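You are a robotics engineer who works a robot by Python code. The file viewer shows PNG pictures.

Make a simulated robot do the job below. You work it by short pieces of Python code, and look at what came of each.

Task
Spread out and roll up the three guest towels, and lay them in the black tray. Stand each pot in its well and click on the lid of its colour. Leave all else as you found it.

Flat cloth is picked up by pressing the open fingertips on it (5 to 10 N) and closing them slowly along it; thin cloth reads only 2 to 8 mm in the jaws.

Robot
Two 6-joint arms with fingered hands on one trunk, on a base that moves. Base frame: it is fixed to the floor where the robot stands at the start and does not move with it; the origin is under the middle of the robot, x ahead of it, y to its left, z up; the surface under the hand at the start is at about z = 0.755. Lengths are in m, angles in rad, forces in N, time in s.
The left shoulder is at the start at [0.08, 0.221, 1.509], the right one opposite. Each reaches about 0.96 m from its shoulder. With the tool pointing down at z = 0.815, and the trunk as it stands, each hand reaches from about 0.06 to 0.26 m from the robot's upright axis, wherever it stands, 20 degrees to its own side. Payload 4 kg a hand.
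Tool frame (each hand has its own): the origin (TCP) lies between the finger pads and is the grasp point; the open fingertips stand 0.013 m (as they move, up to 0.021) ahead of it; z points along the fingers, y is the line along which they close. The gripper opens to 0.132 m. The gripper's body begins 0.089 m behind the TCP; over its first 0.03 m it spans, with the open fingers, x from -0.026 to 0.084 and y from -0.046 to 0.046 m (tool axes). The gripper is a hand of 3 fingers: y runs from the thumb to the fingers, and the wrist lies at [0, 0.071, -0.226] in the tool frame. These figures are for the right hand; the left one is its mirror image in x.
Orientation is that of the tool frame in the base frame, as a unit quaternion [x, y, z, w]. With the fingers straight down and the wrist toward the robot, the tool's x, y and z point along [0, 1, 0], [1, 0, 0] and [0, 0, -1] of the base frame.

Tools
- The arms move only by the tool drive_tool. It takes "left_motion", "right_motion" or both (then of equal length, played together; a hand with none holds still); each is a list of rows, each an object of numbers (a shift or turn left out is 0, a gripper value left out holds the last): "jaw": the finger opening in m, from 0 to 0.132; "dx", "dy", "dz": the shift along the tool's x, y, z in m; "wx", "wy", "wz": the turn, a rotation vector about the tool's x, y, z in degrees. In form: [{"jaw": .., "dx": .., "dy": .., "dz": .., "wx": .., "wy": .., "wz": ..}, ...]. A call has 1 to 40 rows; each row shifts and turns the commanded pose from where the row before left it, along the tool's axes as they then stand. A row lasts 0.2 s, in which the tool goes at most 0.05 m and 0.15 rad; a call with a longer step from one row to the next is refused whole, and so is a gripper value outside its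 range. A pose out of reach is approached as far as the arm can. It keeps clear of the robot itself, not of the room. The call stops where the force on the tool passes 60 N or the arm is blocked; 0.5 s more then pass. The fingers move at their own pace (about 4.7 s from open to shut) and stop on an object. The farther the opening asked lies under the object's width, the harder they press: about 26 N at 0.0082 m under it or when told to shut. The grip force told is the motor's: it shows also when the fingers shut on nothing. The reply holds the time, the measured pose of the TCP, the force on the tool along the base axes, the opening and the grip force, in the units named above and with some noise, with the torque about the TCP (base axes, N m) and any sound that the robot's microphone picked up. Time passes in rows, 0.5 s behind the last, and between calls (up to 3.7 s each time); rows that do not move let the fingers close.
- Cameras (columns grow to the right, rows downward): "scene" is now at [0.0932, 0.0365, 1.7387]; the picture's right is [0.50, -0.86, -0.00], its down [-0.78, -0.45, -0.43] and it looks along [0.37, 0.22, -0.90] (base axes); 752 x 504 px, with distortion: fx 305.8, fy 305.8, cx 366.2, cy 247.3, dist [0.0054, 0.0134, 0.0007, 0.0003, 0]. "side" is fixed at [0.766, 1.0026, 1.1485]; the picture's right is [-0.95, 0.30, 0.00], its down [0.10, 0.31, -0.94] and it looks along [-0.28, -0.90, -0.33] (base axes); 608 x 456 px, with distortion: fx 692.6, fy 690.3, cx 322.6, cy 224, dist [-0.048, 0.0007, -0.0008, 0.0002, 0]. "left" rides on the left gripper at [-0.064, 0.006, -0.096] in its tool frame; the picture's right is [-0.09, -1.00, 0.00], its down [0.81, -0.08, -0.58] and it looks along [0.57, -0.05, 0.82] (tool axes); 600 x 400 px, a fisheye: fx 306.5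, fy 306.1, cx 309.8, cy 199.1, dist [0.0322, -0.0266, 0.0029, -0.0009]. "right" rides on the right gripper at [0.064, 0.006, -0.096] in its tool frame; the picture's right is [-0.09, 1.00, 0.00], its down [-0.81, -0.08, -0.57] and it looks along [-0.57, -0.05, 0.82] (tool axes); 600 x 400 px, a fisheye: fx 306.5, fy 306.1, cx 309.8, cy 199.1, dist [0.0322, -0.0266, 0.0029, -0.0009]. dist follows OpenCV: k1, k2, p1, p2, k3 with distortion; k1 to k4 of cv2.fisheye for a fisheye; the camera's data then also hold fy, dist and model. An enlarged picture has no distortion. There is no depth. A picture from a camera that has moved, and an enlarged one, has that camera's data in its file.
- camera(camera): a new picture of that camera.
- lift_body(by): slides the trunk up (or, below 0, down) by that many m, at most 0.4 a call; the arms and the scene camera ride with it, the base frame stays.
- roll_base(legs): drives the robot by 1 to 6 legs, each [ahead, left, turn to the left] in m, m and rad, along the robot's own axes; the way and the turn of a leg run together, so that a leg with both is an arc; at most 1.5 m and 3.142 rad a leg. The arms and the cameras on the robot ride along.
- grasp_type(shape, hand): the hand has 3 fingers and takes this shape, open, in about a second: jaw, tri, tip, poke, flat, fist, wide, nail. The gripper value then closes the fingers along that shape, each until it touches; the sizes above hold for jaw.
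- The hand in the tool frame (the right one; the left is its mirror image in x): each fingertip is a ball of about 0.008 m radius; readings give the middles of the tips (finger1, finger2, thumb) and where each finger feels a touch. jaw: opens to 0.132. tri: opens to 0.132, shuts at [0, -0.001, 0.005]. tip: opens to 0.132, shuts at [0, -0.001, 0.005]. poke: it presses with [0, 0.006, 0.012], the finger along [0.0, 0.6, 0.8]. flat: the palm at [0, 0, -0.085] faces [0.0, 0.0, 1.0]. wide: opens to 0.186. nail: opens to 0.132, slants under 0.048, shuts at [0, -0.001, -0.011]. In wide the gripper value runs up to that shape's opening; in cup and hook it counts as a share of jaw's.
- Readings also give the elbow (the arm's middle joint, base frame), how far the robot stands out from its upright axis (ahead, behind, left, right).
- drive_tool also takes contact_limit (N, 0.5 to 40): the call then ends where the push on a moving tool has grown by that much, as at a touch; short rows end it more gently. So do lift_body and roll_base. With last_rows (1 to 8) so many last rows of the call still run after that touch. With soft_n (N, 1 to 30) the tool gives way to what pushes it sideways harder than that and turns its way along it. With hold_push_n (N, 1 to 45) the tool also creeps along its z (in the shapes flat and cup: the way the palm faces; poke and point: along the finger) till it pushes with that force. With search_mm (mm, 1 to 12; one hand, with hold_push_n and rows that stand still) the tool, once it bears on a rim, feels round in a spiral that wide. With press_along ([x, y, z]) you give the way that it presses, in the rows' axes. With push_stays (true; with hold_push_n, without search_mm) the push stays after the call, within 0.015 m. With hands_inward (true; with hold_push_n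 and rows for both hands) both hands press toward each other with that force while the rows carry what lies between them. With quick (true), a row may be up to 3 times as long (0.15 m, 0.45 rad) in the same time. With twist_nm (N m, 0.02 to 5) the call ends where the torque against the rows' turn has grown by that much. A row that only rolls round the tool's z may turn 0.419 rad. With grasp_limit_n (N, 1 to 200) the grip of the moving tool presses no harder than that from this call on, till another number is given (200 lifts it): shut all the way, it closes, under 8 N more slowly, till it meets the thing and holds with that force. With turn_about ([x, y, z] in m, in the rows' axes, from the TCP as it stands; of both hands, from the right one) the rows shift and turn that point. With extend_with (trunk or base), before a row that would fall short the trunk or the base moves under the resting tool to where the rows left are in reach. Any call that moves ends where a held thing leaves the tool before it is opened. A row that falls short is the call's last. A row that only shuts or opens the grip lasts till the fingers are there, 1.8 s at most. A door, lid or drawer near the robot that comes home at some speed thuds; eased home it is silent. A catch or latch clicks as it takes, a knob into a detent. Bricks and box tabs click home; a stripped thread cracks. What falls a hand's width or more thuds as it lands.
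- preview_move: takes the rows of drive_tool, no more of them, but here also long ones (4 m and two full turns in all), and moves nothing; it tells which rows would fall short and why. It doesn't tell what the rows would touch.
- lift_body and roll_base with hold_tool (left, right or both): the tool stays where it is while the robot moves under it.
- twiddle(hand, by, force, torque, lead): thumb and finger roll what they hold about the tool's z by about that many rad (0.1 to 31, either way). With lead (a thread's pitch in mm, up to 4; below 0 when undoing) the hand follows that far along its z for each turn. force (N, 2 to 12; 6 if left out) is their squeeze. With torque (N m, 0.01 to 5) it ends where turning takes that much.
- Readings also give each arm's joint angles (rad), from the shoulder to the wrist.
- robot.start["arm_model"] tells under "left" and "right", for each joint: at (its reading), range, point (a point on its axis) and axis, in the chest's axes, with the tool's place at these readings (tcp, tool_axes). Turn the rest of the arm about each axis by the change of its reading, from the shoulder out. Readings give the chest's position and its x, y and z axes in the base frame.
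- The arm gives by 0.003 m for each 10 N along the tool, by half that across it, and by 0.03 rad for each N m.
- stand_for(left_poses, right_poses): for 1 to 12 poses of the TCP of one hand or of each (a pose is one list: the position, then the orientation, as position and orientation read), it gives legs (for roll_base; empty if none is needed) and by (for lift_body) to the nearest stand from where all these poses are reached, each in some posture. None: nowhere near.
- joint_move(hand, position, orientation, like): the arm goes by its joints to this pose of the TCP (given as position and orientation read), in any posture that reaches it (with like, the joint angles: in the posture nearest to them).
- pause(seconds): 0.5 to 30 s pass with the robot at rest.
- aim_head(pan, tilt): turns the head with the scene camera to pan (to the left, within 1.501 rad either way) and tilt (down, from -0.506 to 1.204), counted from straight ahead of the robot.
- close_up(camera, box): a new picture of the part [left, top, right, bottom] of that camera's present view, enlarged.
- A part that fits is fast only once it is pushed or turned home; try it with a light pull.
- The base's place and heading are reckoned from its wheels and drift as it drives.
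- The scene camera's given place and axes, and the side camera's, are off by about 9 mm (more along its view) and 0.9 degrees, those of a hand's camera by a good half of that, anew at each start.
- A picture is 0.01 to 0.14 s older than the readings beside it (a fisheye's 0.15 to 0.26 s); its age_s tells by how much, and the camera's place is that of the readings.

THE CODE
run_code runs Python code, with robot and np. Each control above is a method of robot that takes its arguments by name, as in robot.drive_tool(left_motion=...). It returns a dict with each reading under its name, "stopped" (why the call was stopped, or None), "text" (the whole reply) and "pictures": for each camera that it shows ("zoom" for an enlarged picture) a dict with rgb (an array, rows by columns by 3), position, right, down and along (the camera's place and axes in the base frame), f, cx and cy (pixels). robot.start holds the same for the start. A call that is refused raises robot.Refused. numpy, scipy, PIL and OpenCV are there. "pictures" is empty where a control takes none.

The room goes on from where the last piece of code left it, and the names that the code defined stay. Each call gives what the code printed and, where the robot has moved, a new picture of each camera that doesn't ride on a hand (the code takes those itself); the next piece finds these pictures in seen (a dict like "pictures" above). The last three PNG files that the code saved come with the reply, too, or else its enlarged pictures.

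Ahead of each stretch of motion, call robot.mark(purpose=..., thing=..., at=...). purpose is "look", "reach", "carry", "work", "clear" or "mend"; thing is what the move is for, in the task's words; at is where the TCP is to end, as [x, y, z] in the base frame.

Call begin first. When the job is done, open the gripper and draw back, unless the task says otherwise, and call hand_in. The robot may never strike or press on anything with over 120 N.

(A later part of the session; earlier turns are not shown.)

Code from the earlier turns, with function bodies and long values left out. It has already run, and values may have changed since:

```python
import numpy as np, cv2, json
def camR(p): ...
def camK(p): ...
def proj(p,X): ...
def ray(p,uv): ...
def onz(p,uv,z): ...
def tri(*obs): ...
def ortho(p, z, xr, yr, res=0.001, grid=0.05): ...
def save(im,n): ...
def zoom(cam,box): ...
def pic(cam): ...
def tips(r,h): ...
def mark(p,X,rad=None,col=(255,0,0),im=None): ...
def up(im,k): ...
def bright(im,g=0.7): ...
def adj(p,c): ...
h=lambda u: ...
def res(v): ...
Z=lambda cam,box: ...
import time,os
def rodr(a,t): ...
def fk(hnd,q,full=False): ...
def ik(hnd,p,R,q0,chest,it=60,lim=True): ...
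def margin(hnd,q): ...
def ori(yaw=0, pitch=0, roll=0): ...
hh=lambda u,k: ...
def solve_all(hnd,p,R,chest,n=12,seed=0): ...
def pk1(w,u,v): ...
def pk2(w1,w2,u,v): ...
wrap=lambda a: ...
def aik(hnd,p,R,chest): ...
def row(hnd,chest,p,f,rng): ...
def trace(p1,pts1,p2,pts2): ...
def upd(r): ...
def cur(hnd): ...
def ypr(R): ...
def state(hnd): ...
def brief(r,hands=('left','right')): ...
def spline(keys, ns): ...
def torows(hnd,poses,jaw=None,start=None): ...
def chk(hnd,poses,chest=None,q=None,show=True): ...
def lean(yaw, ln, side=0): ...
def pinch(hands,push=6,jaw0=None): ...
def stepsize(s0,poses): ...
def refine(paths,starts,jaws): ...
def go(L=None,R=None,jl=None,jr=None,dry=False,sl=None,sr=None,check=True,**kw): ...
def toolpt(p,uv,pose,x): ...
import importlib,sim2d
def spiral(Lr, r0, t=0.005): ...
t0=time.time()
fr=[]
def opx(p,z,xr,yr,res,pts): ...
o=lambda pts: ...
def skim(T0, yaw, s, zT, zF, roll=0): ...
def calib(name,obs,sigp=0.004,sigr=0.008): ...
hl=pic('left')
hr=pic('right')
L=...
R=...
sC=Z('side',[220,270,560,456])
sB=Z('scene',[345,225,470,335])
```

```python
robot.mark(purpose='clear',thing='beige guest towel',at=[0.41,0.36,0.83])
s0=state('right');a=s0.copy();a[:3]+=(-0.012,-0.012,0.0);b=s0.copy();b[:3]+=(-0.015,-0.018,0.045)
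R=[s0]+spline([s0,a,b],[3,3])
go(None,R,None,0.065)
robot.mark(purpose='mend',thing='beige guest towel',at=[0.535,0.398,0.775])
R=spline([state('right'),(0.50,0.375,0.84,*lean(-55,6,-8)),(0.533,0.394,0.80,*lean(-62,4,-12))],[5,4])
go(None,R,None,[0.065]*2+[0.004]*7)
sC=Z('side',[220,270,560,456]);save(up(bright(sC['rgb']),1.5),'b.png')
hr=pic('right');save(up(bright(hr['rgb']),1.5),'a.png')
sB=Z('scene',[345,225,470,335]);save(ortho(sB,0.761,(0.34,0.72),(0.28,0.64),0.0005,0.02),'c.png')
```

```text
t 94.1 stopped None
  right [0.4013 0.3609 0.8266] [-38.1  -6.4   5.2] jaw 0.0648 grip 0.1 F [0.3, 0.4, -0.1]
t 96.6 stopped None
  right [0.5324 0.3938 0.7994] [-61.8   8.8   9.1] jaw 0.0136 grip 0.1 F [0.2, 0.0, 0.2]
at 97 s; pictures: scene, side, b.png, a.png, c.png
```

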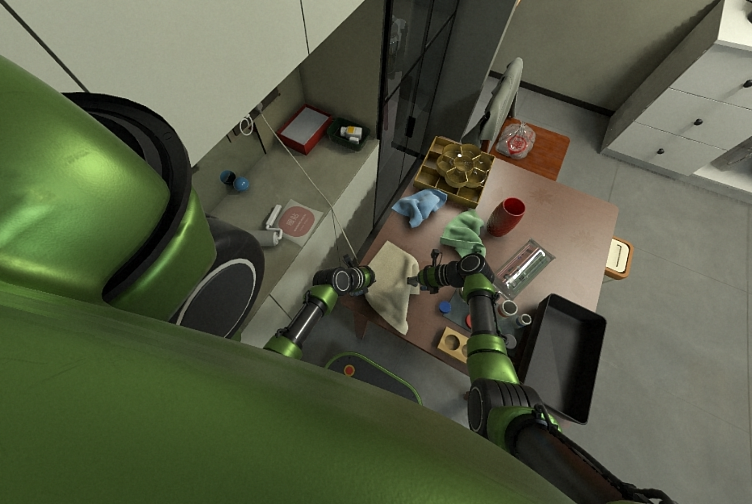

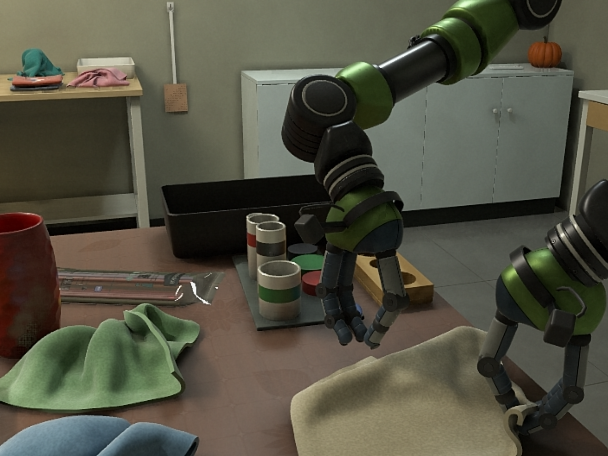

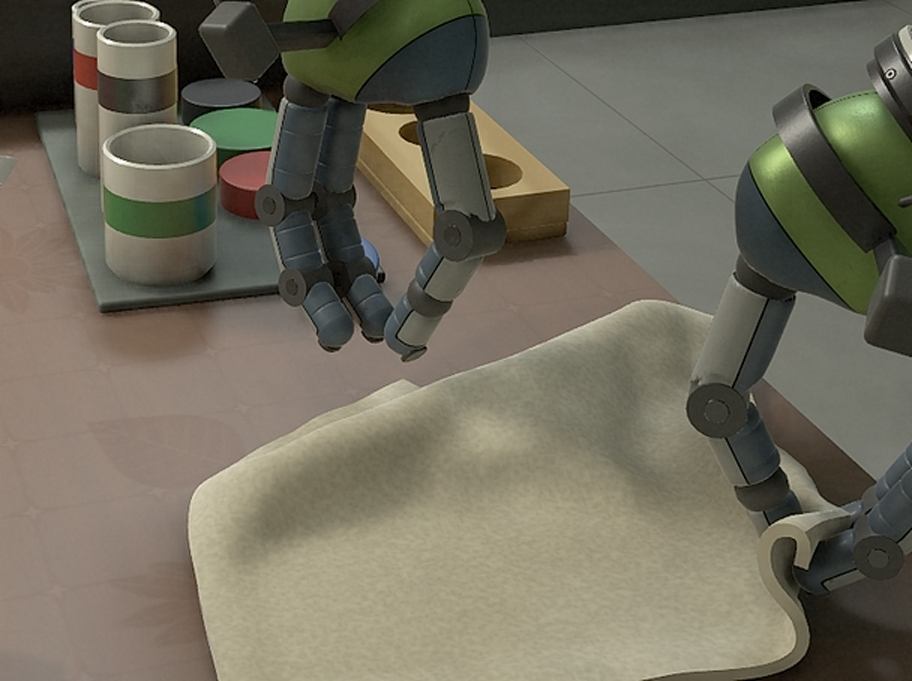

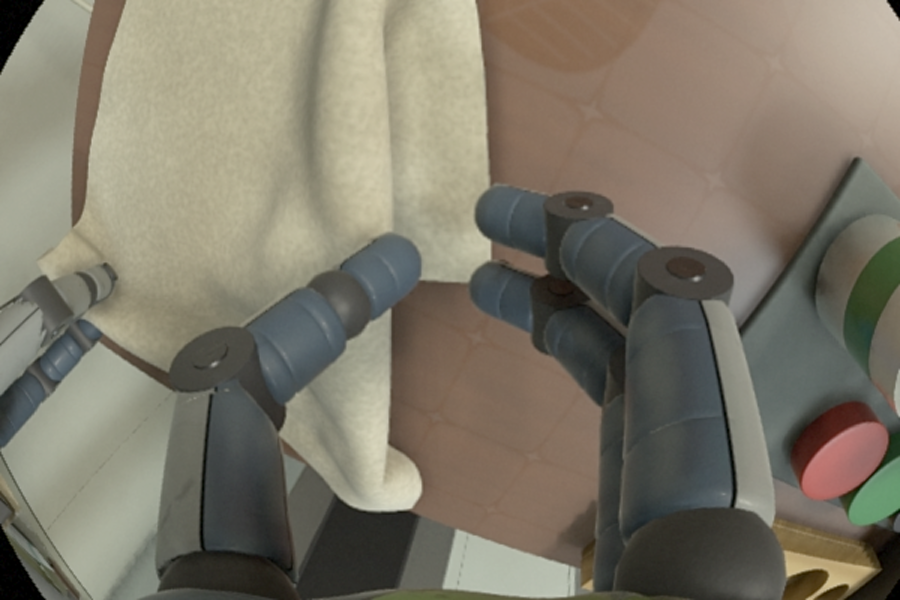

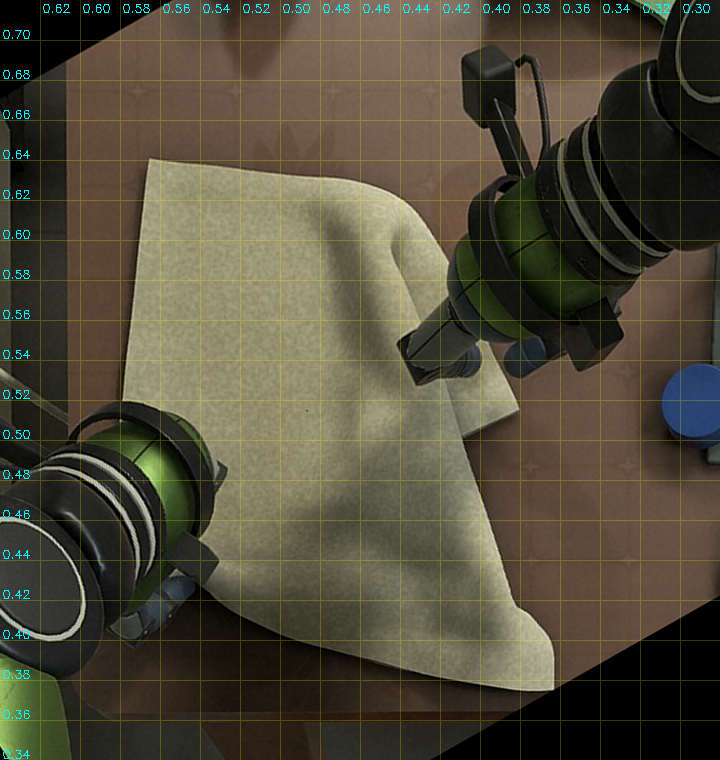

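```python
robot.mark(purpose='mend',thing='beige guest towel',at=[0.62,0.343,0.775])
go(None,spline([state('right'),(0.536,0.402,0.7765,*lean(-62,4,-4))],[3]))
s0=state('right')
R=[s0,s0]+spline([s0,(0.563,0.364,s0[2],*lean(-48,8,-3)),(0.618,0.343,s0[2],*lean(-35,12,-2))],[5,6])
go(None,R,hold_push_n=3)
sC=Z('side',[220,270,560,456]);save(up(bright(sC['rgb']),1.5),'b.png')
sB=Z('scene',[345,225,470,335]);save(ortho(sB,0.761,(0.34,0.72),(0.28,0.64),0.0005,0.02),'c.png')
```

```text
t 98.0 stopped None
  right [0.5361 0.4025 0.7769] [-62.1   1.6   5.6] jaw 0.0037 grip 0.1 F [0.5, -0.3, 0.6]
t 101.3 stopped None
  right [0.6183 0.3432 0.775 ] [-35.7  -8.8   8.6] jaw 0.004 grip 0.0 F [0.2, -0.2, 0.5]
at 101 s; pictures: scene, side, b.png, c.png
```

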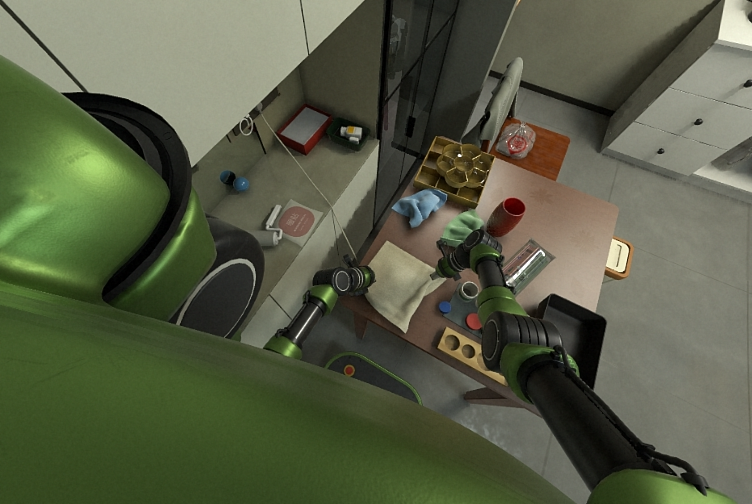

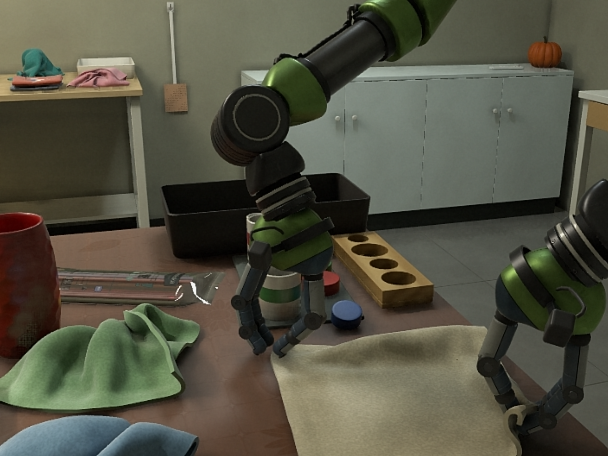

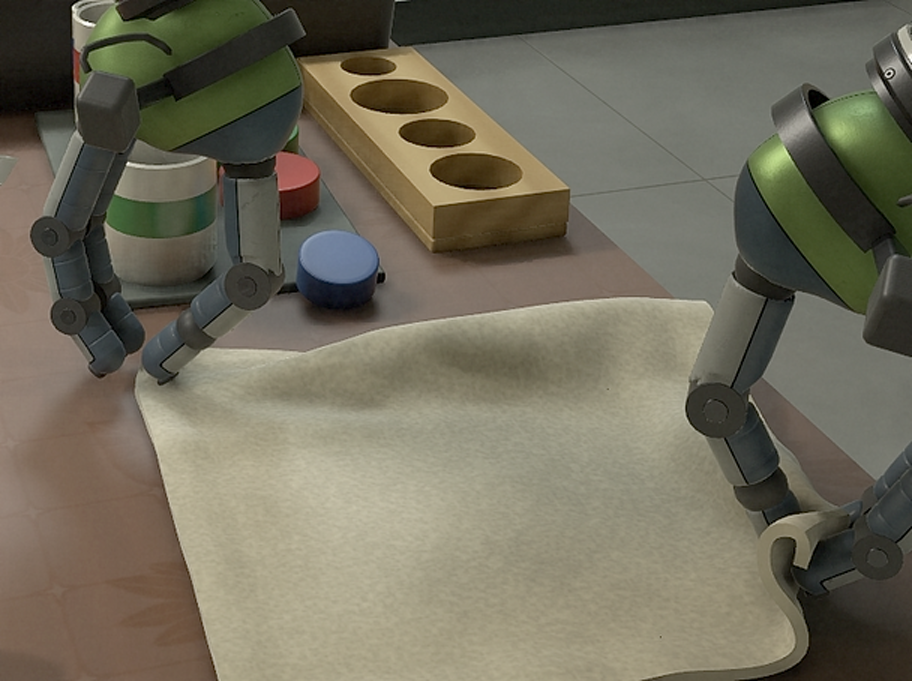

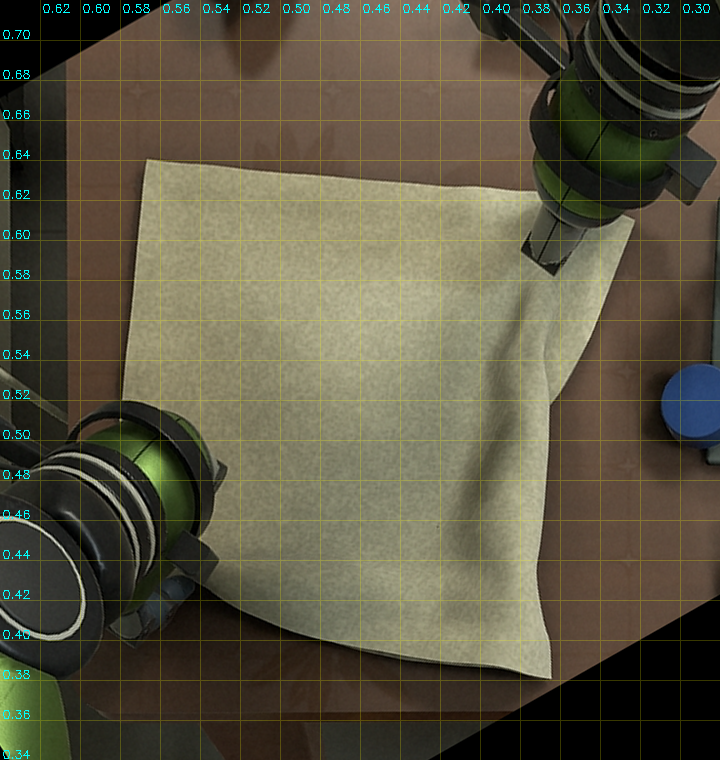

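```python
robot.mark(purpose='work',thing='beige guest towel',at=[0.43,0.578,0.79])
s0=state('left');a=s0.copy();a[:3]+=(-0.006,0.027,0.008)
go(spline([s0,a],[3]),None)
sC=Z('side',[220,270,560,456]);save(up(bright(sC['rgb']),1.5),'b.png')
sB=Z('scene',[345,225,470,335]);save(ortho(sB,0.761,(0.34,0.72),(0.28,0.64),0.0005,0.02),'c.png')
```

```text
t 102.4 stopped None
  left [0.4318 0.5788 0.7928] [144.8   6.7  -4.9] jaw 0.0 grip 26.3 F [0.8, -0.4, 0.1]
at 102 s; pictures: scene, side, b.png, c.png
```

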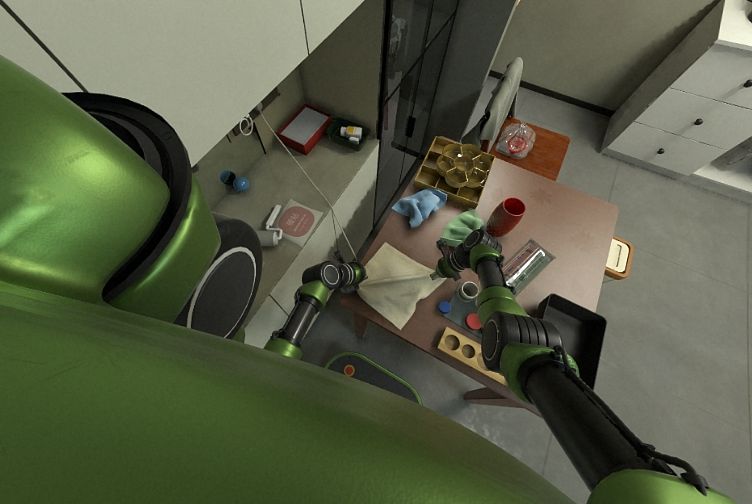

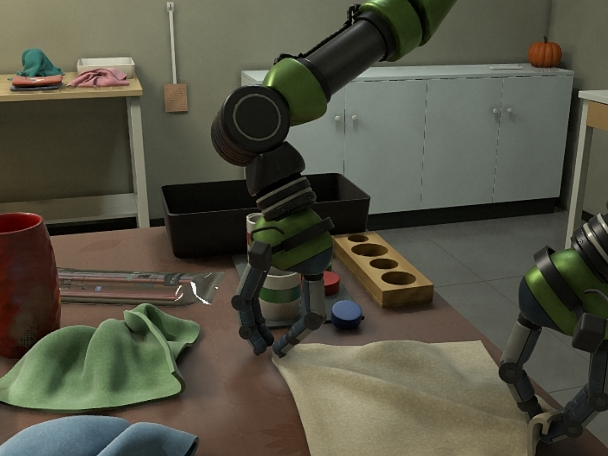

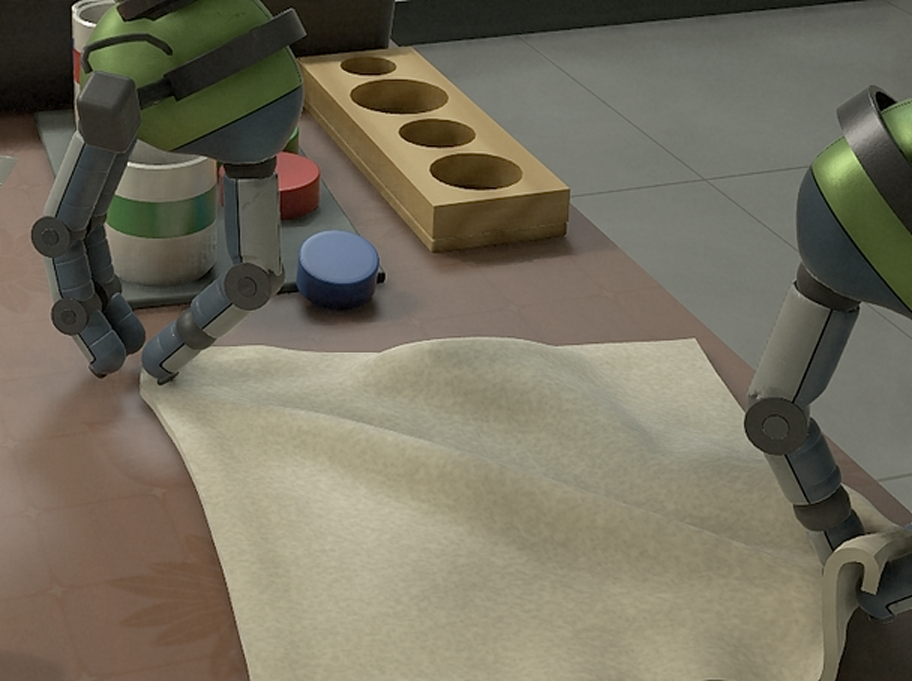

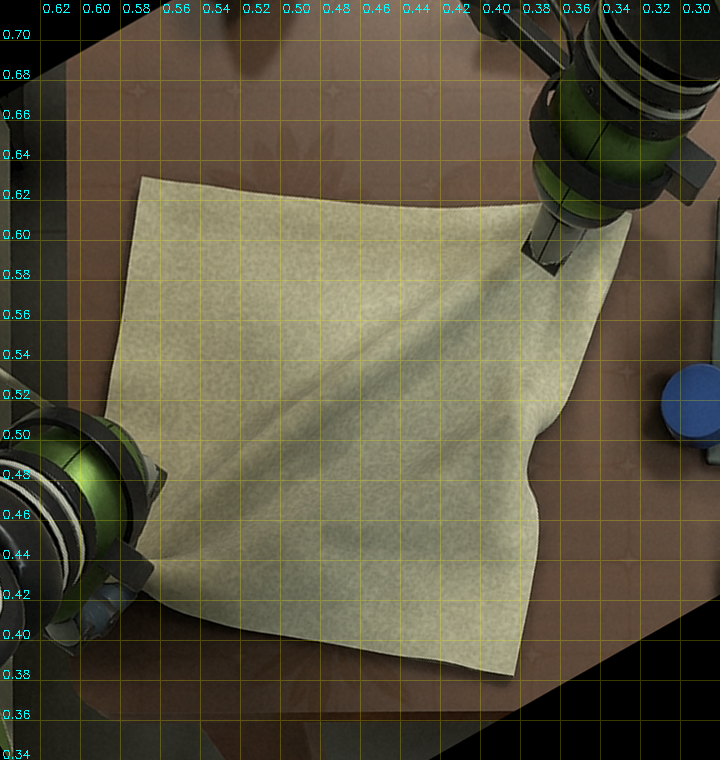

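```python
robot.mark(purpose='clear',thing='beige guest towel',at=[0.415,0.565,0.83])
s0=state('left');a=s0.copy();a[:3]=(0.417,0.565,0.784);b=a.copy();b[:3]=(0.412,0.562,0.83);b[3:]=lean(125,8)
r0=state('right');ra=r0.copy();ra[2]+=0.03;rb=np.r_[0.53,0.36,0.85,lean(-20,18)]
L=spline([s0,a],[2])+[a]*6+spline([a,b],[4])
R=[r0]*2+spline([r0,ra,rb],[3,7])
go(L,R,[None,None]+[0.065]*10,[None]*4+[0.045]*8)
sC=Z('side',[220,270,560,456]);save(up(bright(sC['rgb']),1.5),'b.png')
sB=Z('scene',[335,225,470,345]);save(ortho(sB,0.761,(0.34,0.72),(0.28,0.64),0.0005,0.02),'c.png')
```

```text
t 105.4 stopped None
  left [0.4119 0.563  0.8299] [124.6   4.7  -6.5] jaw 0.0654 grip 0.0 F [0.2, 0.1, 0.2]
  right [0.5304 0.3591 0.8509] [-20.9 -16.7   6.2] jaw 0.0443 grip 0.0 F [0.1, -0.1, 0.0]
at 105 s; pictures: scene, side, b.png, c.png
```

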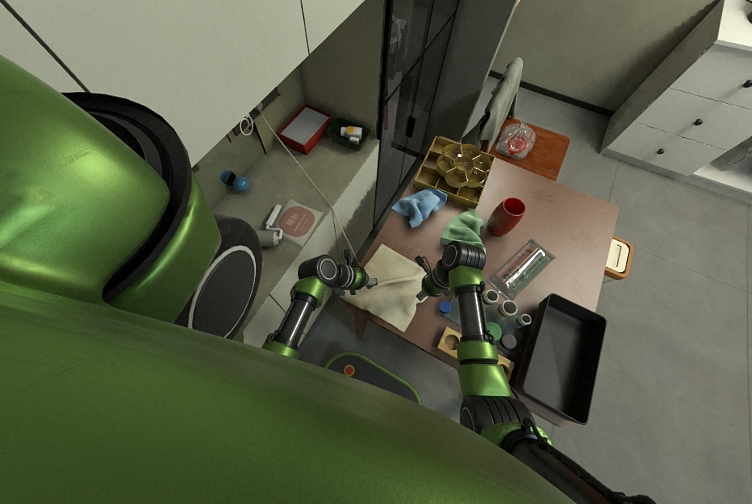

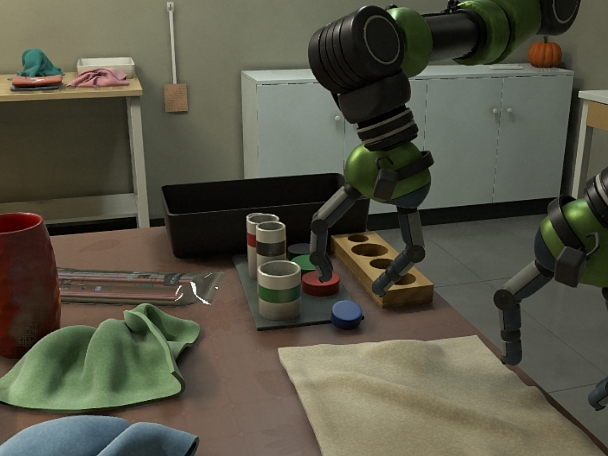

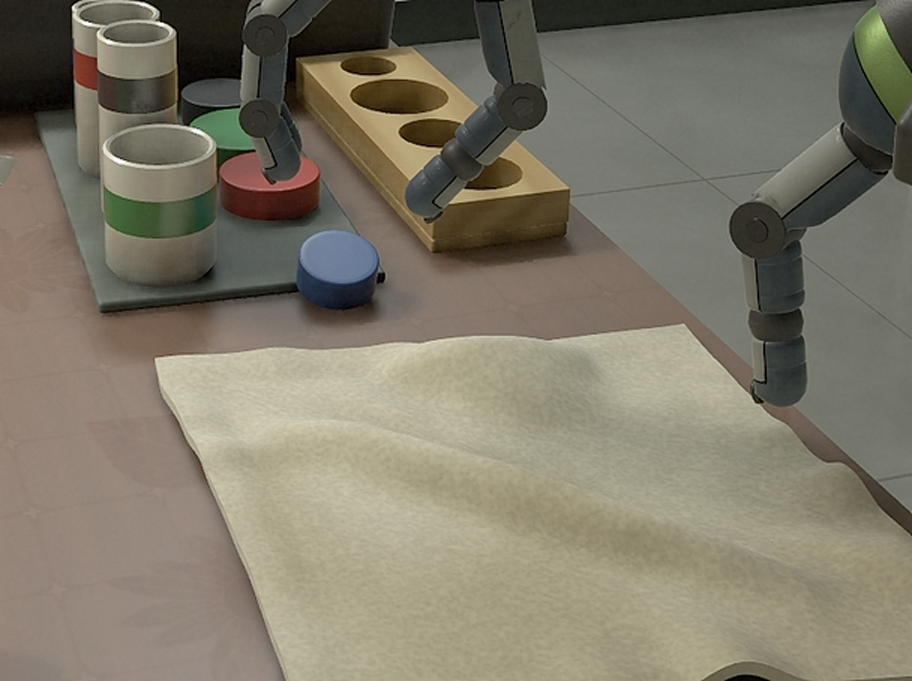

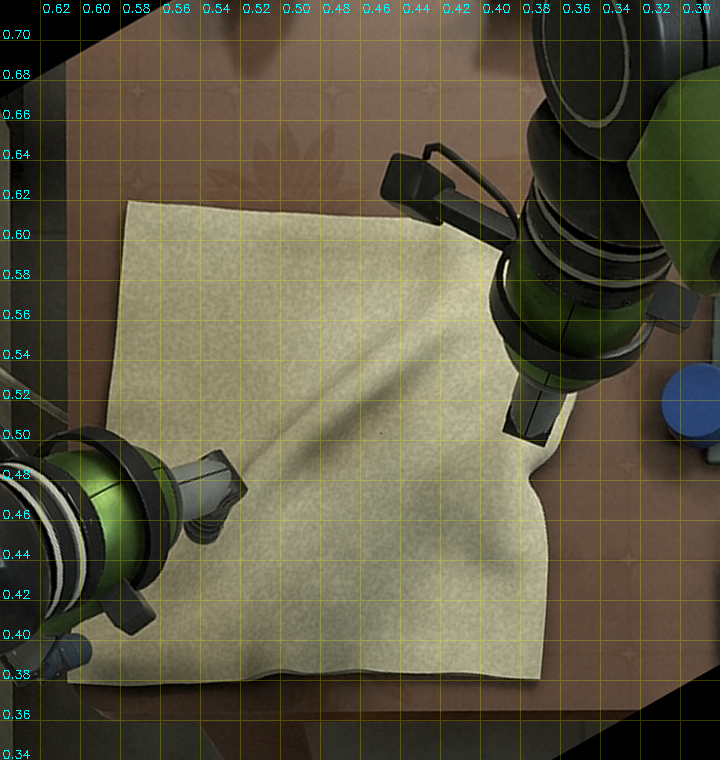

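```python
src=open('sim2d.py').read()
src=src.replace("mu_f=1.0,L=0.25):","mu_f=1.0,L=0.25,kf=0.,rs=2.):\n        s.kf=kf;s.rs=rs;s.tp=None")
src=src.replace("M=np.zeros(s.N);M[1:-1]=s.kb*(th+0.0012*(om[1:]-om[:-1]))",
"ty=s.kf*s.ds/s.rs\n            s.tp=np.clip(np.zeros(s.N-2) if s.tp is None else s.tp,th-ty,th+ty)\n            M=np.zeros(s.N);M[1:-1]=s.kb*(th+s.rs*(th-s.tp)+0.0012*(om[1:]-om[:-1]))")
open('sim2d.py','w').write(src);importlib.reload(sim2d);from sim2d import Sim,draw,from_curv,hand
t0=time.time();fr=[]
for Lg,kf in((0.0215,25),(0.019,50),(0.017,90)):
    kw=dict(Lg=Lg,kf=kf,mu_c=1.0)
    s=Sim(from_curv([(0.25-0.07-0.08,0),(0.07,np.pi),(0.08,0)]),**kw).run(0.8);fr.append((s.X.copy(),None,'kf%d h %.3f'%(kf,s.X[:,1].max()+0.0024)))
    s=Sim(from_curv([(0.19,0),(0.012,np.pi/2),(0.01,0),(0.015,-np.pi),(0.01,0),(0.013,np.pi/2)]),**kw).run(0.8);fr.append((s.X.copy(),None,'pinch'))
    for fl in(0.03,0.045):
        s=Sim(from_curv([(0.25-0.035-fl,0),(0.035,np.pi),(fl,0)]),**kw).run(0.8);fr.append((s.X.copy(),None,'flap %.3f'%fl))
    for wd,leg in((0.03,0.02),):
        s=Sim(from_curv([(0.25-0.038-wd-0.028-leg,0),(0.038,np.pi),(wd,0),(0.028,np.pi),(leg,0)]),**kw);s.run(0.8);fr.append((s.X.copy(),None,'e %.3f %.3f'%(wd,leg)))
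    for Lr,r0 in((0.1,0.012),(0.14,0.012),(0.18,0.012),(0.245,0.012),(0.245,0.016)):
        s=Sim(from_curv(spiral(Lr,r0)),**kw);a=s.turns();s.run(1.0);fr.append((s.X.copy(),None,'from %.2f r%.0f L%.2f'%(a,r0*1e3,Lr)))
print(time.time()-t0);save(draw(fr,5,xr=(-0.02,0.26),zr=(-0.005,0.075),sc=950),'a.png')
hl=pic('left');hr=pic('right');save(up(bright(np.vstack([hl['rgb'],hr['rgb']])),1.3),'b.png')
```

```text
Traceback (most recent call last):
  File "code54", line 6, in <module>
    open('sim2d.py','w').write(src);importlib.reload(sim2d);from sim2d import Sim,draw,from_curv,hand
                                    ~~~~~~~~~~~~~~~~^^^^^^^
ImportError: module sim2d not in sys.modules
at 105 s; pictures: none, as the robot has not moved
```

```python
SIM={};exec(open('sim2d.py').read(),SIM);Sim,draw,from_curv,hand=[SIM[k] for k in('Sim','draw','from_curv','hand')]
t0=time.time();fr=[]
for Lg,kf in((0.0215,25),(0.019,50),(0.017,90)):
    kw=dict(Lg=Lg,kf=kf,mu_c=1.0)
    s=Sim(from_curv([(0.25-0.07-0.08,0),(0.07,np.pi),(0.08,0)]),**kw).run(0.8);fr.append((s.X.copy(),None,'kf%d h %.3f'%(kf,s.X[:,1].max()+0.0024)))
    s=Sim(from_curv([(0.19,0),(0.012,np.pi/2),(0.01,0),(0.015,-np.pi),(0.01,0),(0.013,np.pi/2)]),**kw).run(0.8);fr.append((s.X.copy(),None,'pinch'))
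    for fl in(0.03,0.045):
        s=Sim(from_curv([(0.25-0.035-fl,0),(0.035,np.pi),(fl,0)]),**kw).run(0.8);fr.append((s.X.copy(),None,'flap %.3f'%fl))
    for wd,leg in((0.03,0.02),):
        s=Sim(from_curv([(0.25-0.038-wd-0.028-leg,0),(0.038,np.pi),(wd,0),(0.028,np.pi),(leg,0)]),**kw);s.run(0.8);fr.append((s.X.copy(),None,'e %.3f %.3f'%(wd,leg)))
    for Lr,r0 in((0.1,0.012),(0.14,0.012),(0.18,0.012),(0.245,0.012),(0.245,0.016)):
        s=Sim(from_curv(spiral(Lr,r0)),**kw);a=s.turns();s.run(1.0);fr.append((s.X.copy(),None,'from %.2f r%.0f L%.2f'%(a,r0*1e3,Lr)))
print(time.time()-t0);save(draw(fr,5,xr=(-0.02,0.26),zr=(-0.005,0.075),sc=950),'a.png')
hl=pic('left');hr=pic('right');save(up(bright(np.vstack([hl['rgb'],hr['rgb']])),1.3),'b.png')
```

```text
9.510375261306763
at 105 s; pictures: a.png, b.png
```

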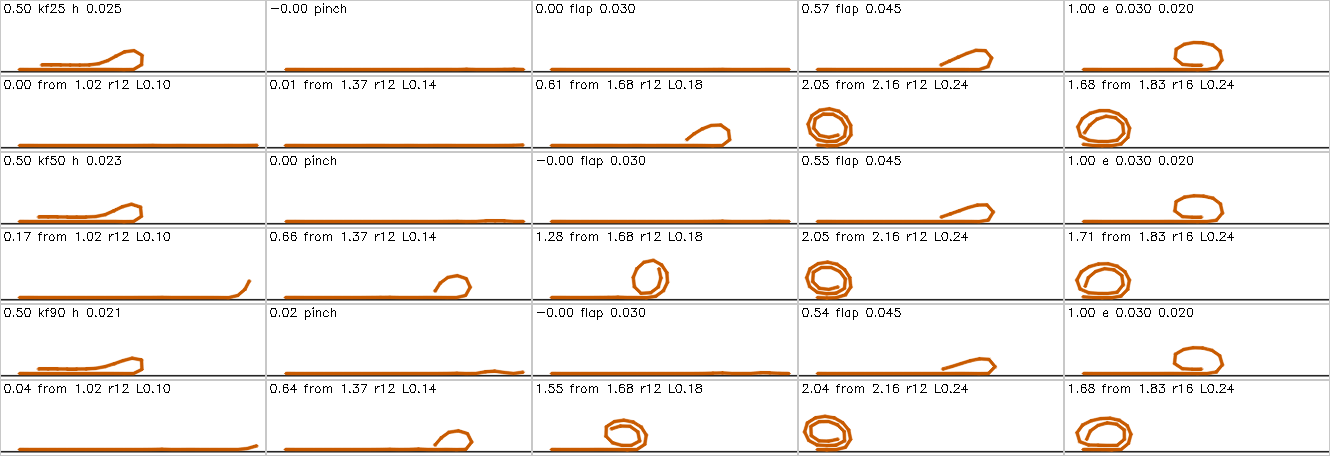

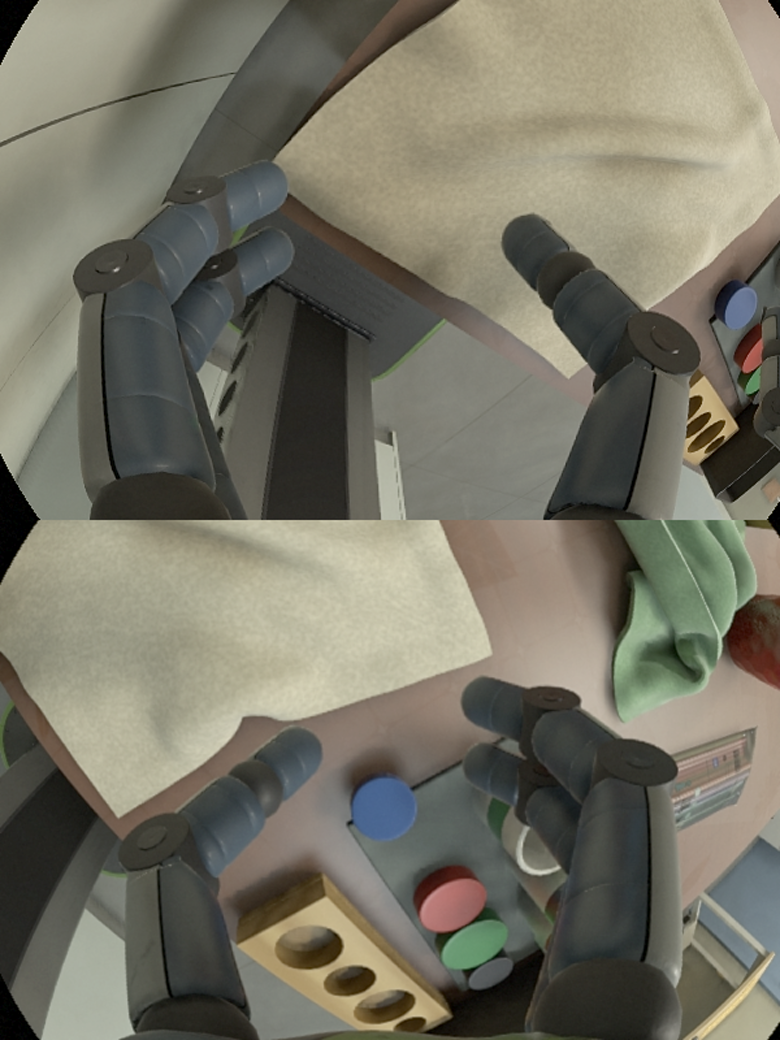

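```python
src=open('sim2d.py').read()
src=src.replace("return np.array([[F[0],F[1]],[F[1],F[2]],[T[0],T[1]]])",
"""out=[[F[0],F[1]],[F[1],F[2]],[T[0],T[1]]]
    for (a,b),sg in(((F[1],F[2]),1),((T[0],T[1]),-1)):
        d=(b-a)/np.linalg.norm(b-a);n=sg*np.array([-d[1],d[0]]);out.append([b+n*0.008-d*0.002,b+n*0.008+d*0.0055])
    return np.array(out)""")
src=src.replace("p=0.008+s.t/2-dn","p=RAD[:len(c),None]+s.t/2-dn;mf=np.array([s.mu[2]]*3+[0.35]*2)[:len(c),None]")
src=src.replace("class Sim:","RAD=np.array([.008,.008,.008,.0015,.0015])\nclass Sim:")
src=src.replace("for k in c:cv2.polylines(im,[tp(k)],False,(150,170,220),int(0.016*sc),16,4)","for k,rr in zip(c,RAD):cv2.polylines(im,[tp(k)],False,(150,170,220) if rr>.005 else (60,60,60),max(1,int(2*rr*sc)),16,4)")
open('sim2d.py','w').write(src)
SIM={};exec(src,SIM);Sim,draw,from_curv,hand=[SIM[k] for k in('Sim','draw','from_curv','hand')]
def TF(T,F):
    # thumb and finger ball centres (x,z) in mm -> (x,z,lean,opening)
    T=np.array(T)/1e3;F=np.array(F)/1e3;d=F-T;s=np.linalg.norm(d);l=np.arctan2(d[1],d[0]);c=(T+F)/2-0.0045*np.array([np.sin(l),-np.cos(l)])
    return np.array([c[0],c[1],np.degrees(l),s-0.0165])
def play(s,keys,snap=1,rate=0.10):
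    for a,b in zip(keys[:-1],keys[1:]):
        ca,cb=hand(*a),hand(*b);T=max(0.12,np.linalg.norm((ca-cb)[1:3,1],axis=1).max()/rate)
        s.run(T,lambda f:hand(*(a+(b-a)*f)),snap)
    return s
def state1(fl,**kw):
    X=from_curv([(0.245-0.04-fl,0),(0.04,np.pi),(fl,0)],L=0.245);X[:,0]=0.245-X[:,0]
    return Sim(X,L=0.245,**kw).run(0.5)
PAR=[dict(Lg=0.0225,kf=25,mu_c=1.0,mu_f=1.2),dict(Lg=0.02,kf=50,mu_c=1.0,mu_f=1.2),dict(Lg=0.018,kf=90,mu_c=1.0,mu_f=1.2)]
s=state1(0.045,**PAR[1]);print(s.X[-1],s.X[:,0].min(),s.X[:,1].max())
t0=time.time();fr=[]
for kw in PAR[:2]:
    s=state1(0.048,**kw);xb=s.X[:,0].min()*1e3-2.4;xt=s.X[-1,0]*1e3;print(xb,xt)
    ks=[TF((xb-10,45),(xt+12,45)),TF((xb-10,13),(xt+12,14.5)),TF((xb-7,14),(xb+42,14.5)),TF((xb-3,15),(xb+26,14.8)),
        TF((xb+2,20),(xb+30,18)),TF((xb+14,32),(xb+50,30)),TF((xb+34,31),(xb+72,38)),TF((xb+55,26),(xb+100,40)),TF((xb+50,60),(xb+100,70))]
    play(s,ks);s.run(0.6);fr+=s.frames
print(time.time()-t0);save(draw(fr,5,xr=(0.04,0.22),zr=(-0.005,0.085),sc=1400),'a.png')
```

```text
[0.1256 0.0071] 0.07047653677143516 0.022346652786214692
69.8376118472528 129.54183058486657
68.87733427771036 130.01044443839223
3.3777341842651367
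at 105 s; pictures: a.png
```

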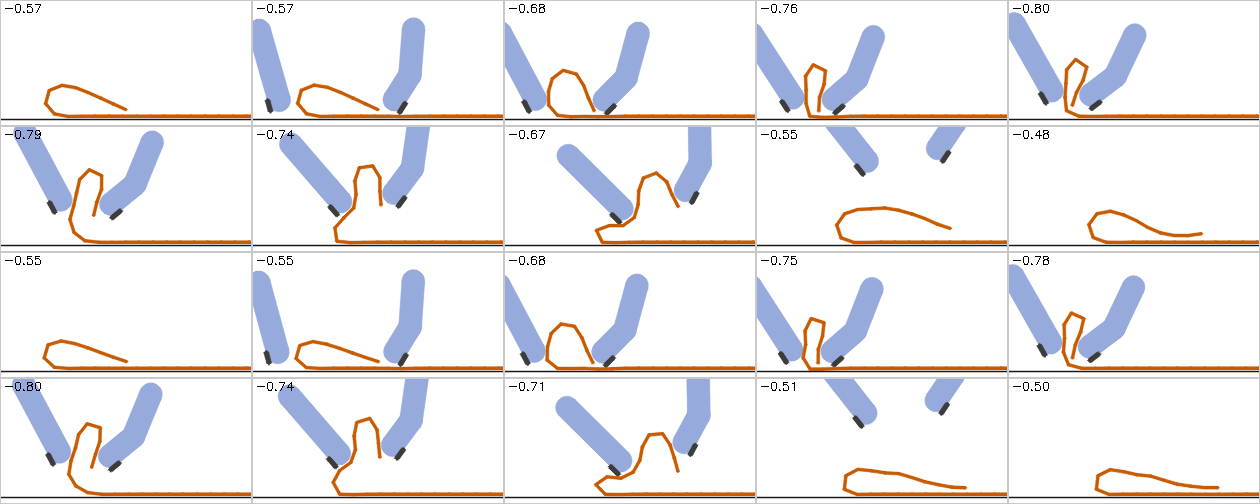

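```python
import copy
def start_state(kw,span=64,inn=4):
    X=np.c_[np.linspace(0.245,0,26),np.full(26,0.0024)]
    s=Sim(X,L=0.245,**kw);zc=14.0
    c=inn+span/2
    ks=[TF((inn,25),(inn+span,25)),TF((inn,zc-0.6),(inn+span,zc-0.6)),TF((c-16,zc-0.4),(c+16,zc-0.4)),TF((c-11,zc),(c+11,zc))]
    play(s,ks);g=ks[-1].copy();g[3]=0.0062
    P=lambda x,z,l:np.array([x/1e3,z/1e3,l,g[3]])
    play(s,[ks[-1],g,P(c,60,5),P(c,225,30),P(c,205,30),P(c+30,180,30),P(c+110,100,30),P(c+175,35,30)],rate=0.25)
    s.last=P(c+175,35,30);return s
t0=time.time();SS=[start_state(kw) for kw in PAR];print(time.time()-t0)
save(draw(SS[0].frames+SS[1].frames,5,xr=(-0.03,0.27),zr=(-0.005,0.26),sc=750),'a.png')
```

```text
2.757235527038574
at 105 s; pictures: a.png
```

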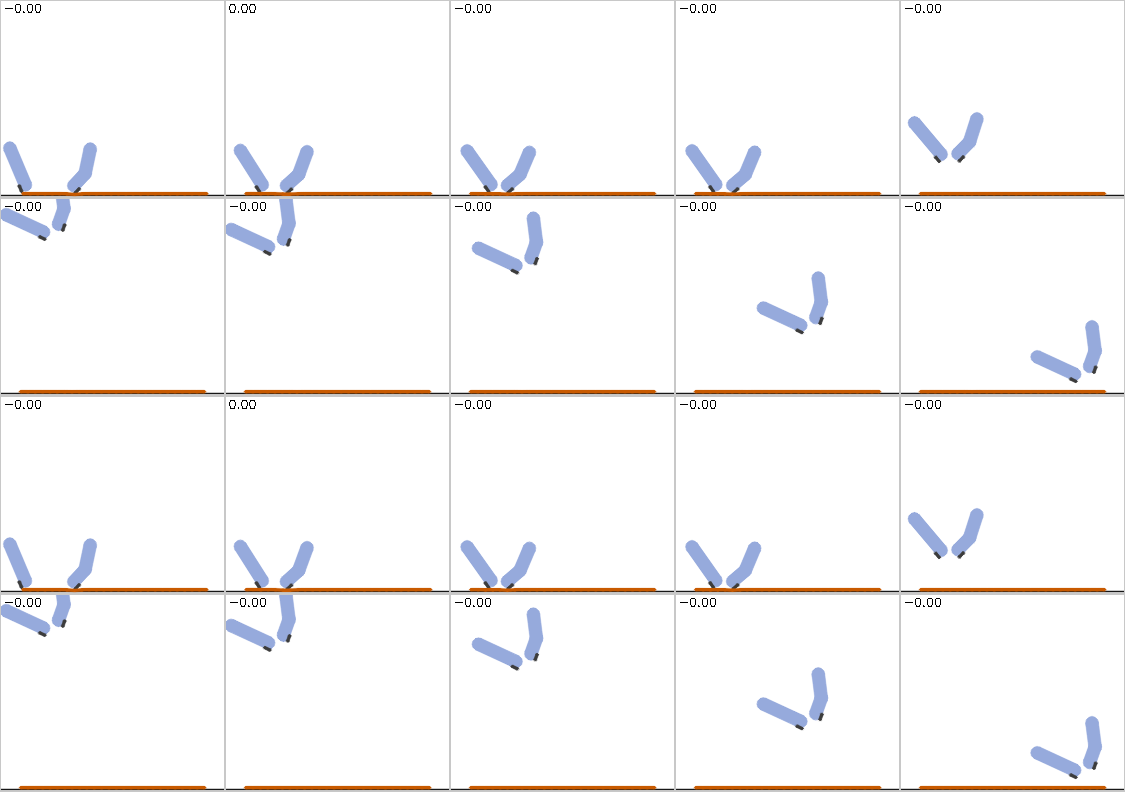

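```python
src=open('sim2d.py').read().replace("[0.35]*2","[0.9]*2");open('sim2d.py','w').write(src)
SIM={};exec(src,SIM);Sim,draw,from_curv,hand=[SIM[k] for k in('Sim','draw','from_curv','hand')]
def start_state(kw,span=64,inn=4):
    xx=np.linspace(0.245,0,26);c=inn+span/2
    X=np.c_[xx,0.0024+0.004*np.exp(-((xx-c/1e3)/0.015)**2)]
    s=Sim(X,L=0.245,**kw);zc=13.6
    ks=[TF((inn,zc),(inn+span,zc)),TF((c-26,zc-0.3),(c+26,zc-0.3)),TF((c-16,zc),(c+16,zc)),TF((c-12.5,zc),(c+12.5,zc))]
    play(s,ks);g=ks[-1].copy();g[3]=0.006
    P=lambda x,z,l:np.array([x/1e3,z/1e3,l,g[3]])
    play(s,[ks[-1],g,P(c,60,5),P(c,225,30),P(c,200,30),P(c+30,175,30),P(c+110,100,30),P(c+175,35,30)],rate=0.25)
    s.last=P(c+175,35,30);return s
t0=time.time();SS=[start_state(kw) for kw in PAR];print(time.time()-t0)
save(draw(SS[1].frames,5,xr=(-0.03,0.27),zr=(-0.005,0.26),sc=750),'a.png')
```

```text
2.6896259784698486
at 105 s; pictures: a.png
```

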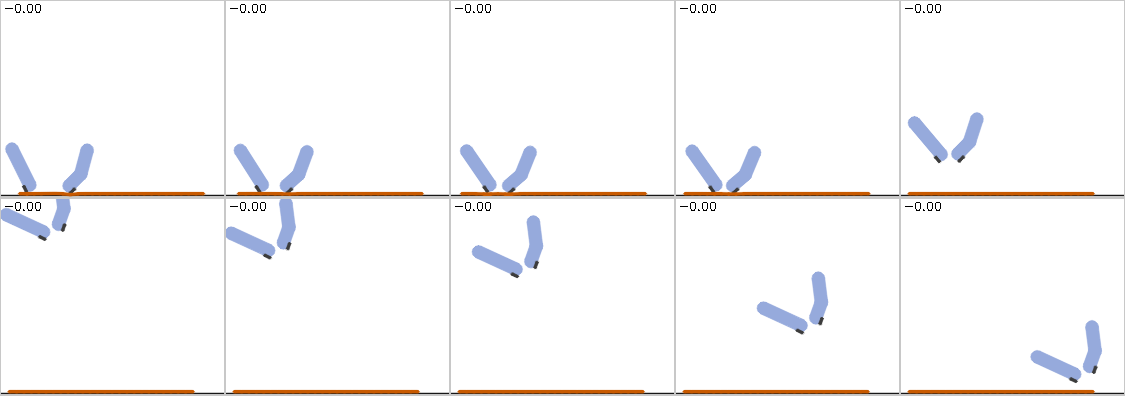

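```python
def held_state(kw,leg=0.021,top=0.017,rear=0.03):
    X=from_curv([(0.245-0.016-rear-top-leg,0),(0.016,np.pi/2),(rear,0),(top,np.pi),(leg,0)],L=0.245)
    s=Sim(X,L=0.245,**kw);xr_=X[:,0].max()*1e3;xt,zt=X[-1]*1e3;c=(xr_+xt)/2;w=(xr_-xt)/2+10.4
    k0=TF((c-w,zt+4),(c+w,zt+4));k1=TF((c-11.8,zt+4),(c+11.8,zt+4))
    s.run(0.03,lambda f:hand(*(k0+(k1-k0)*f)),0);s.run(0.3,lambda f:hand(*k1),1);s.last=k1;s.c=c;return s
def rel(s,lst): return [s.last]+[TF((s.c+a,b),(s.c+c,d)) for a,b,c,d in lst]
def polar(tx,tz,ang,sep): return (tx,tz,tx+sep*np.cos(np.radians(ang)),tz+sep*np.sin(np.radians(ang)))
SS=[held_state(kw) for kw in PAR]
def trial(lst,idx=(0,1,2),end=0.5,**k):
    out=[]
    for i in idx:
        s=copy.deepcopy(SS[i]);play(s,rel(s,lst),**k)
        if end:s.run(end)
        out.append(s)
    return out
lst=[polar(-22,22,45,23.6),polar(-22,16,50,23.6),polar(-30,15,50,30),polar(-45,15,38,34),polar(-62,15,22,38),polar(-82,16,17,44),polar(-105,16,17,44),polar(-115,50,17,44)]
t0=time.time();o=trial(lst);print(time.time()-t0)
save(draw(sum([s.frames for s in o],[]),5,xr=(0.02,0.2),zr=(-0.005,0.08),sc=1400),'a.png')
```

```text
3.8611068725585938
at 105 s; pictures: a.png
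```

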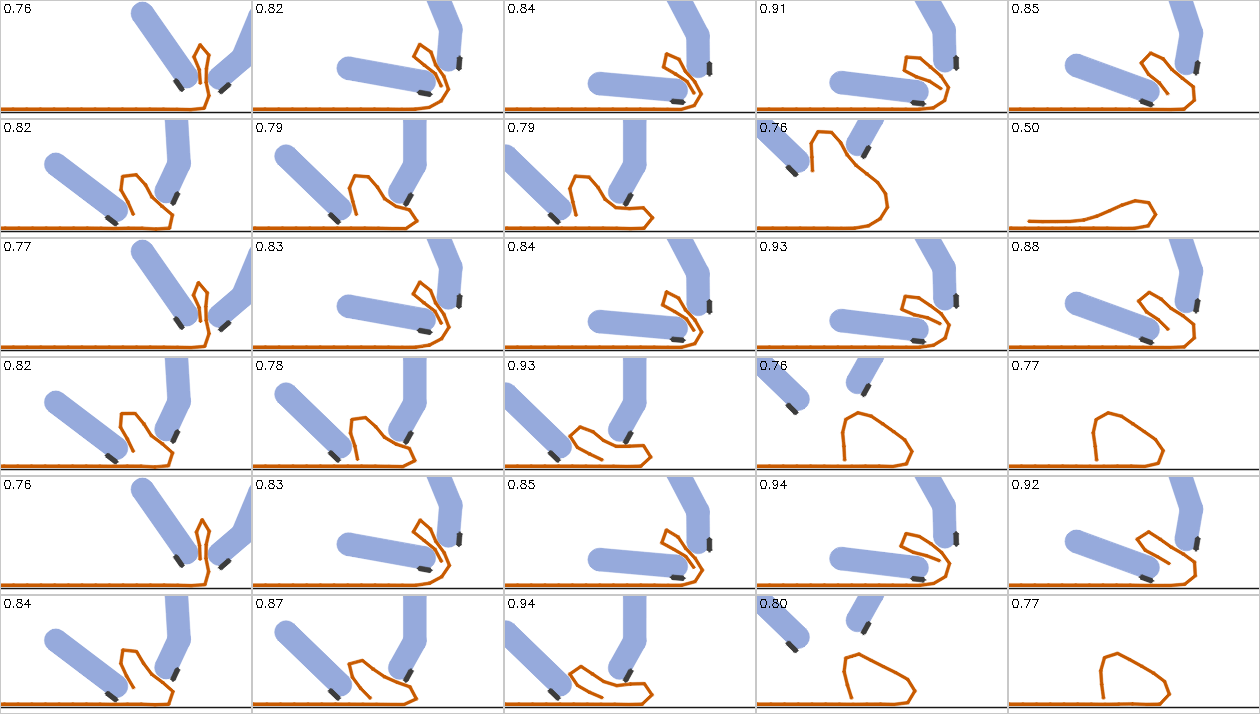

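```python
def held_state(kw,leg=0.015,tail=0.016,top=0.017,below=0.012):
    rear=leg+tail+below
    X=from_curv([(0.245-0.016-rear-top-leg-tail,0),(0.016,np.pi/2),(rear,0),(top,np.pi),(leg+tail,0)],L=0.245)
    s=Sim(X,L=0.245,**kw);xr_=X[:,0].max()*1e3;xt,zt=X[-1]*1e3;c=(xr_+xt)/2;w=(xr_-xt)/2+10.4;zg=zt+tail*1e3+4
    k0=TF((c-w,zg),(c+w,zg));k1=TF((c-11.8,zg),(c+11.8,zg))
    s.run(0.03,lambda f:hand(*(k0+(k1-k0)*f)),0);s.run(0.3,lambda f:hand(*k1),1);s.last=k1;s.c=c;return s
SS=[held_state(kw) for kw in PAR]
lst=[polar(-20,32,45,23.6),polar(-34,16,48,23.6),polar(-42,15,25,28),polar(-56,15,12,42),polar(-76,16,8,62),polar(-76,40,14,62)]
t0=time.time();o=trial(lst);print(time.time()-t0)
save(draw(sum([s.frames for s in o],[]),8,xr=(0.03,0.17),zr=(-0.005,0.08),sc=1300),'a.png')
```

```text
3.161510467529297
at 105 s; pictures: a.png
```

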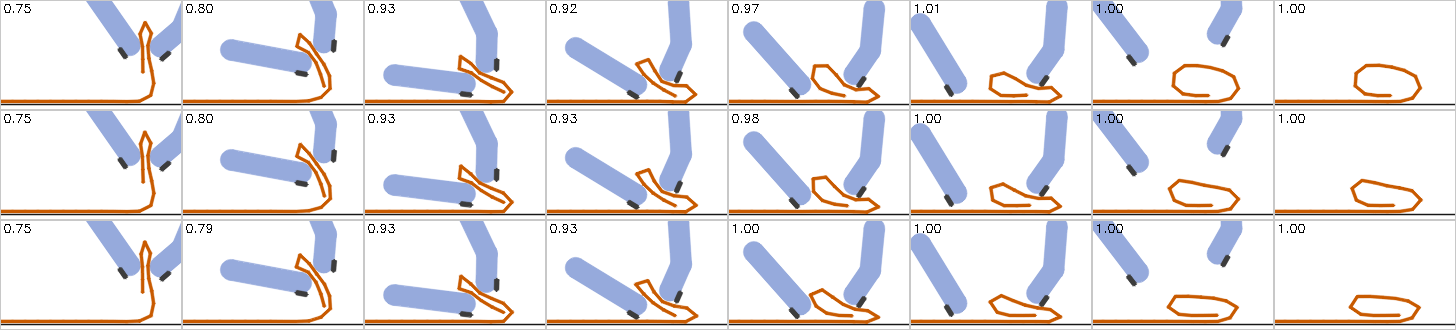

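```python
def fpol(fx,fz,ang,sep): return (fx-sep*np.cos(np.radians(ang)),fz-sep*np.sin(np.radians(ang)),fx,fz)
base=[polar(-20,32,45,23.6),polar(-34,16,48,23.6),polar(-42,15,25,28),polar(-56,15,12,42),polar(-76,16,8,62)]
EE=trial(base,end=0)
for s in EE: s.last=rel(s,base)[-1];s.frames=[]
def trial2(lst,S=None,end=0.5,**k):
    out=[]
    for s in (S or EE):
        s=copy.deepcopy(s);ks=rel(s,lst);play(s,ks,**k);s.last=ks[-1]
        if end:s.run(end)
        out.append(s)
    return out
print(EE[0].c)
lst=[fpol(-14,30,10,62),fpol(-35,34,14,62),fpol(-70,36,15,62),fpol(-105,34,14,62),fpol(-125,30,10,62),fpol(-125,60,14,62),
     fpol(-48,60,15,62),fpol(-48,36,15,62),fpol(-80,42,15,62),fpol(-120,42,15,62),fpol(-155,36,15,62),fpol(-160,70,15,62)]
t0=time.time();o=trial2(lst);print(time.time()-t0)
save(draw(sum([s.frames+[s.frames[-1]] for s in o],[]),7,xr=(-0.02,0.16),zr=(-0.005,0.08),sc=1150),'a.png')
```

```text
142.18288692573068
7.837915420532227
at 105 s; pictures: a.png
```

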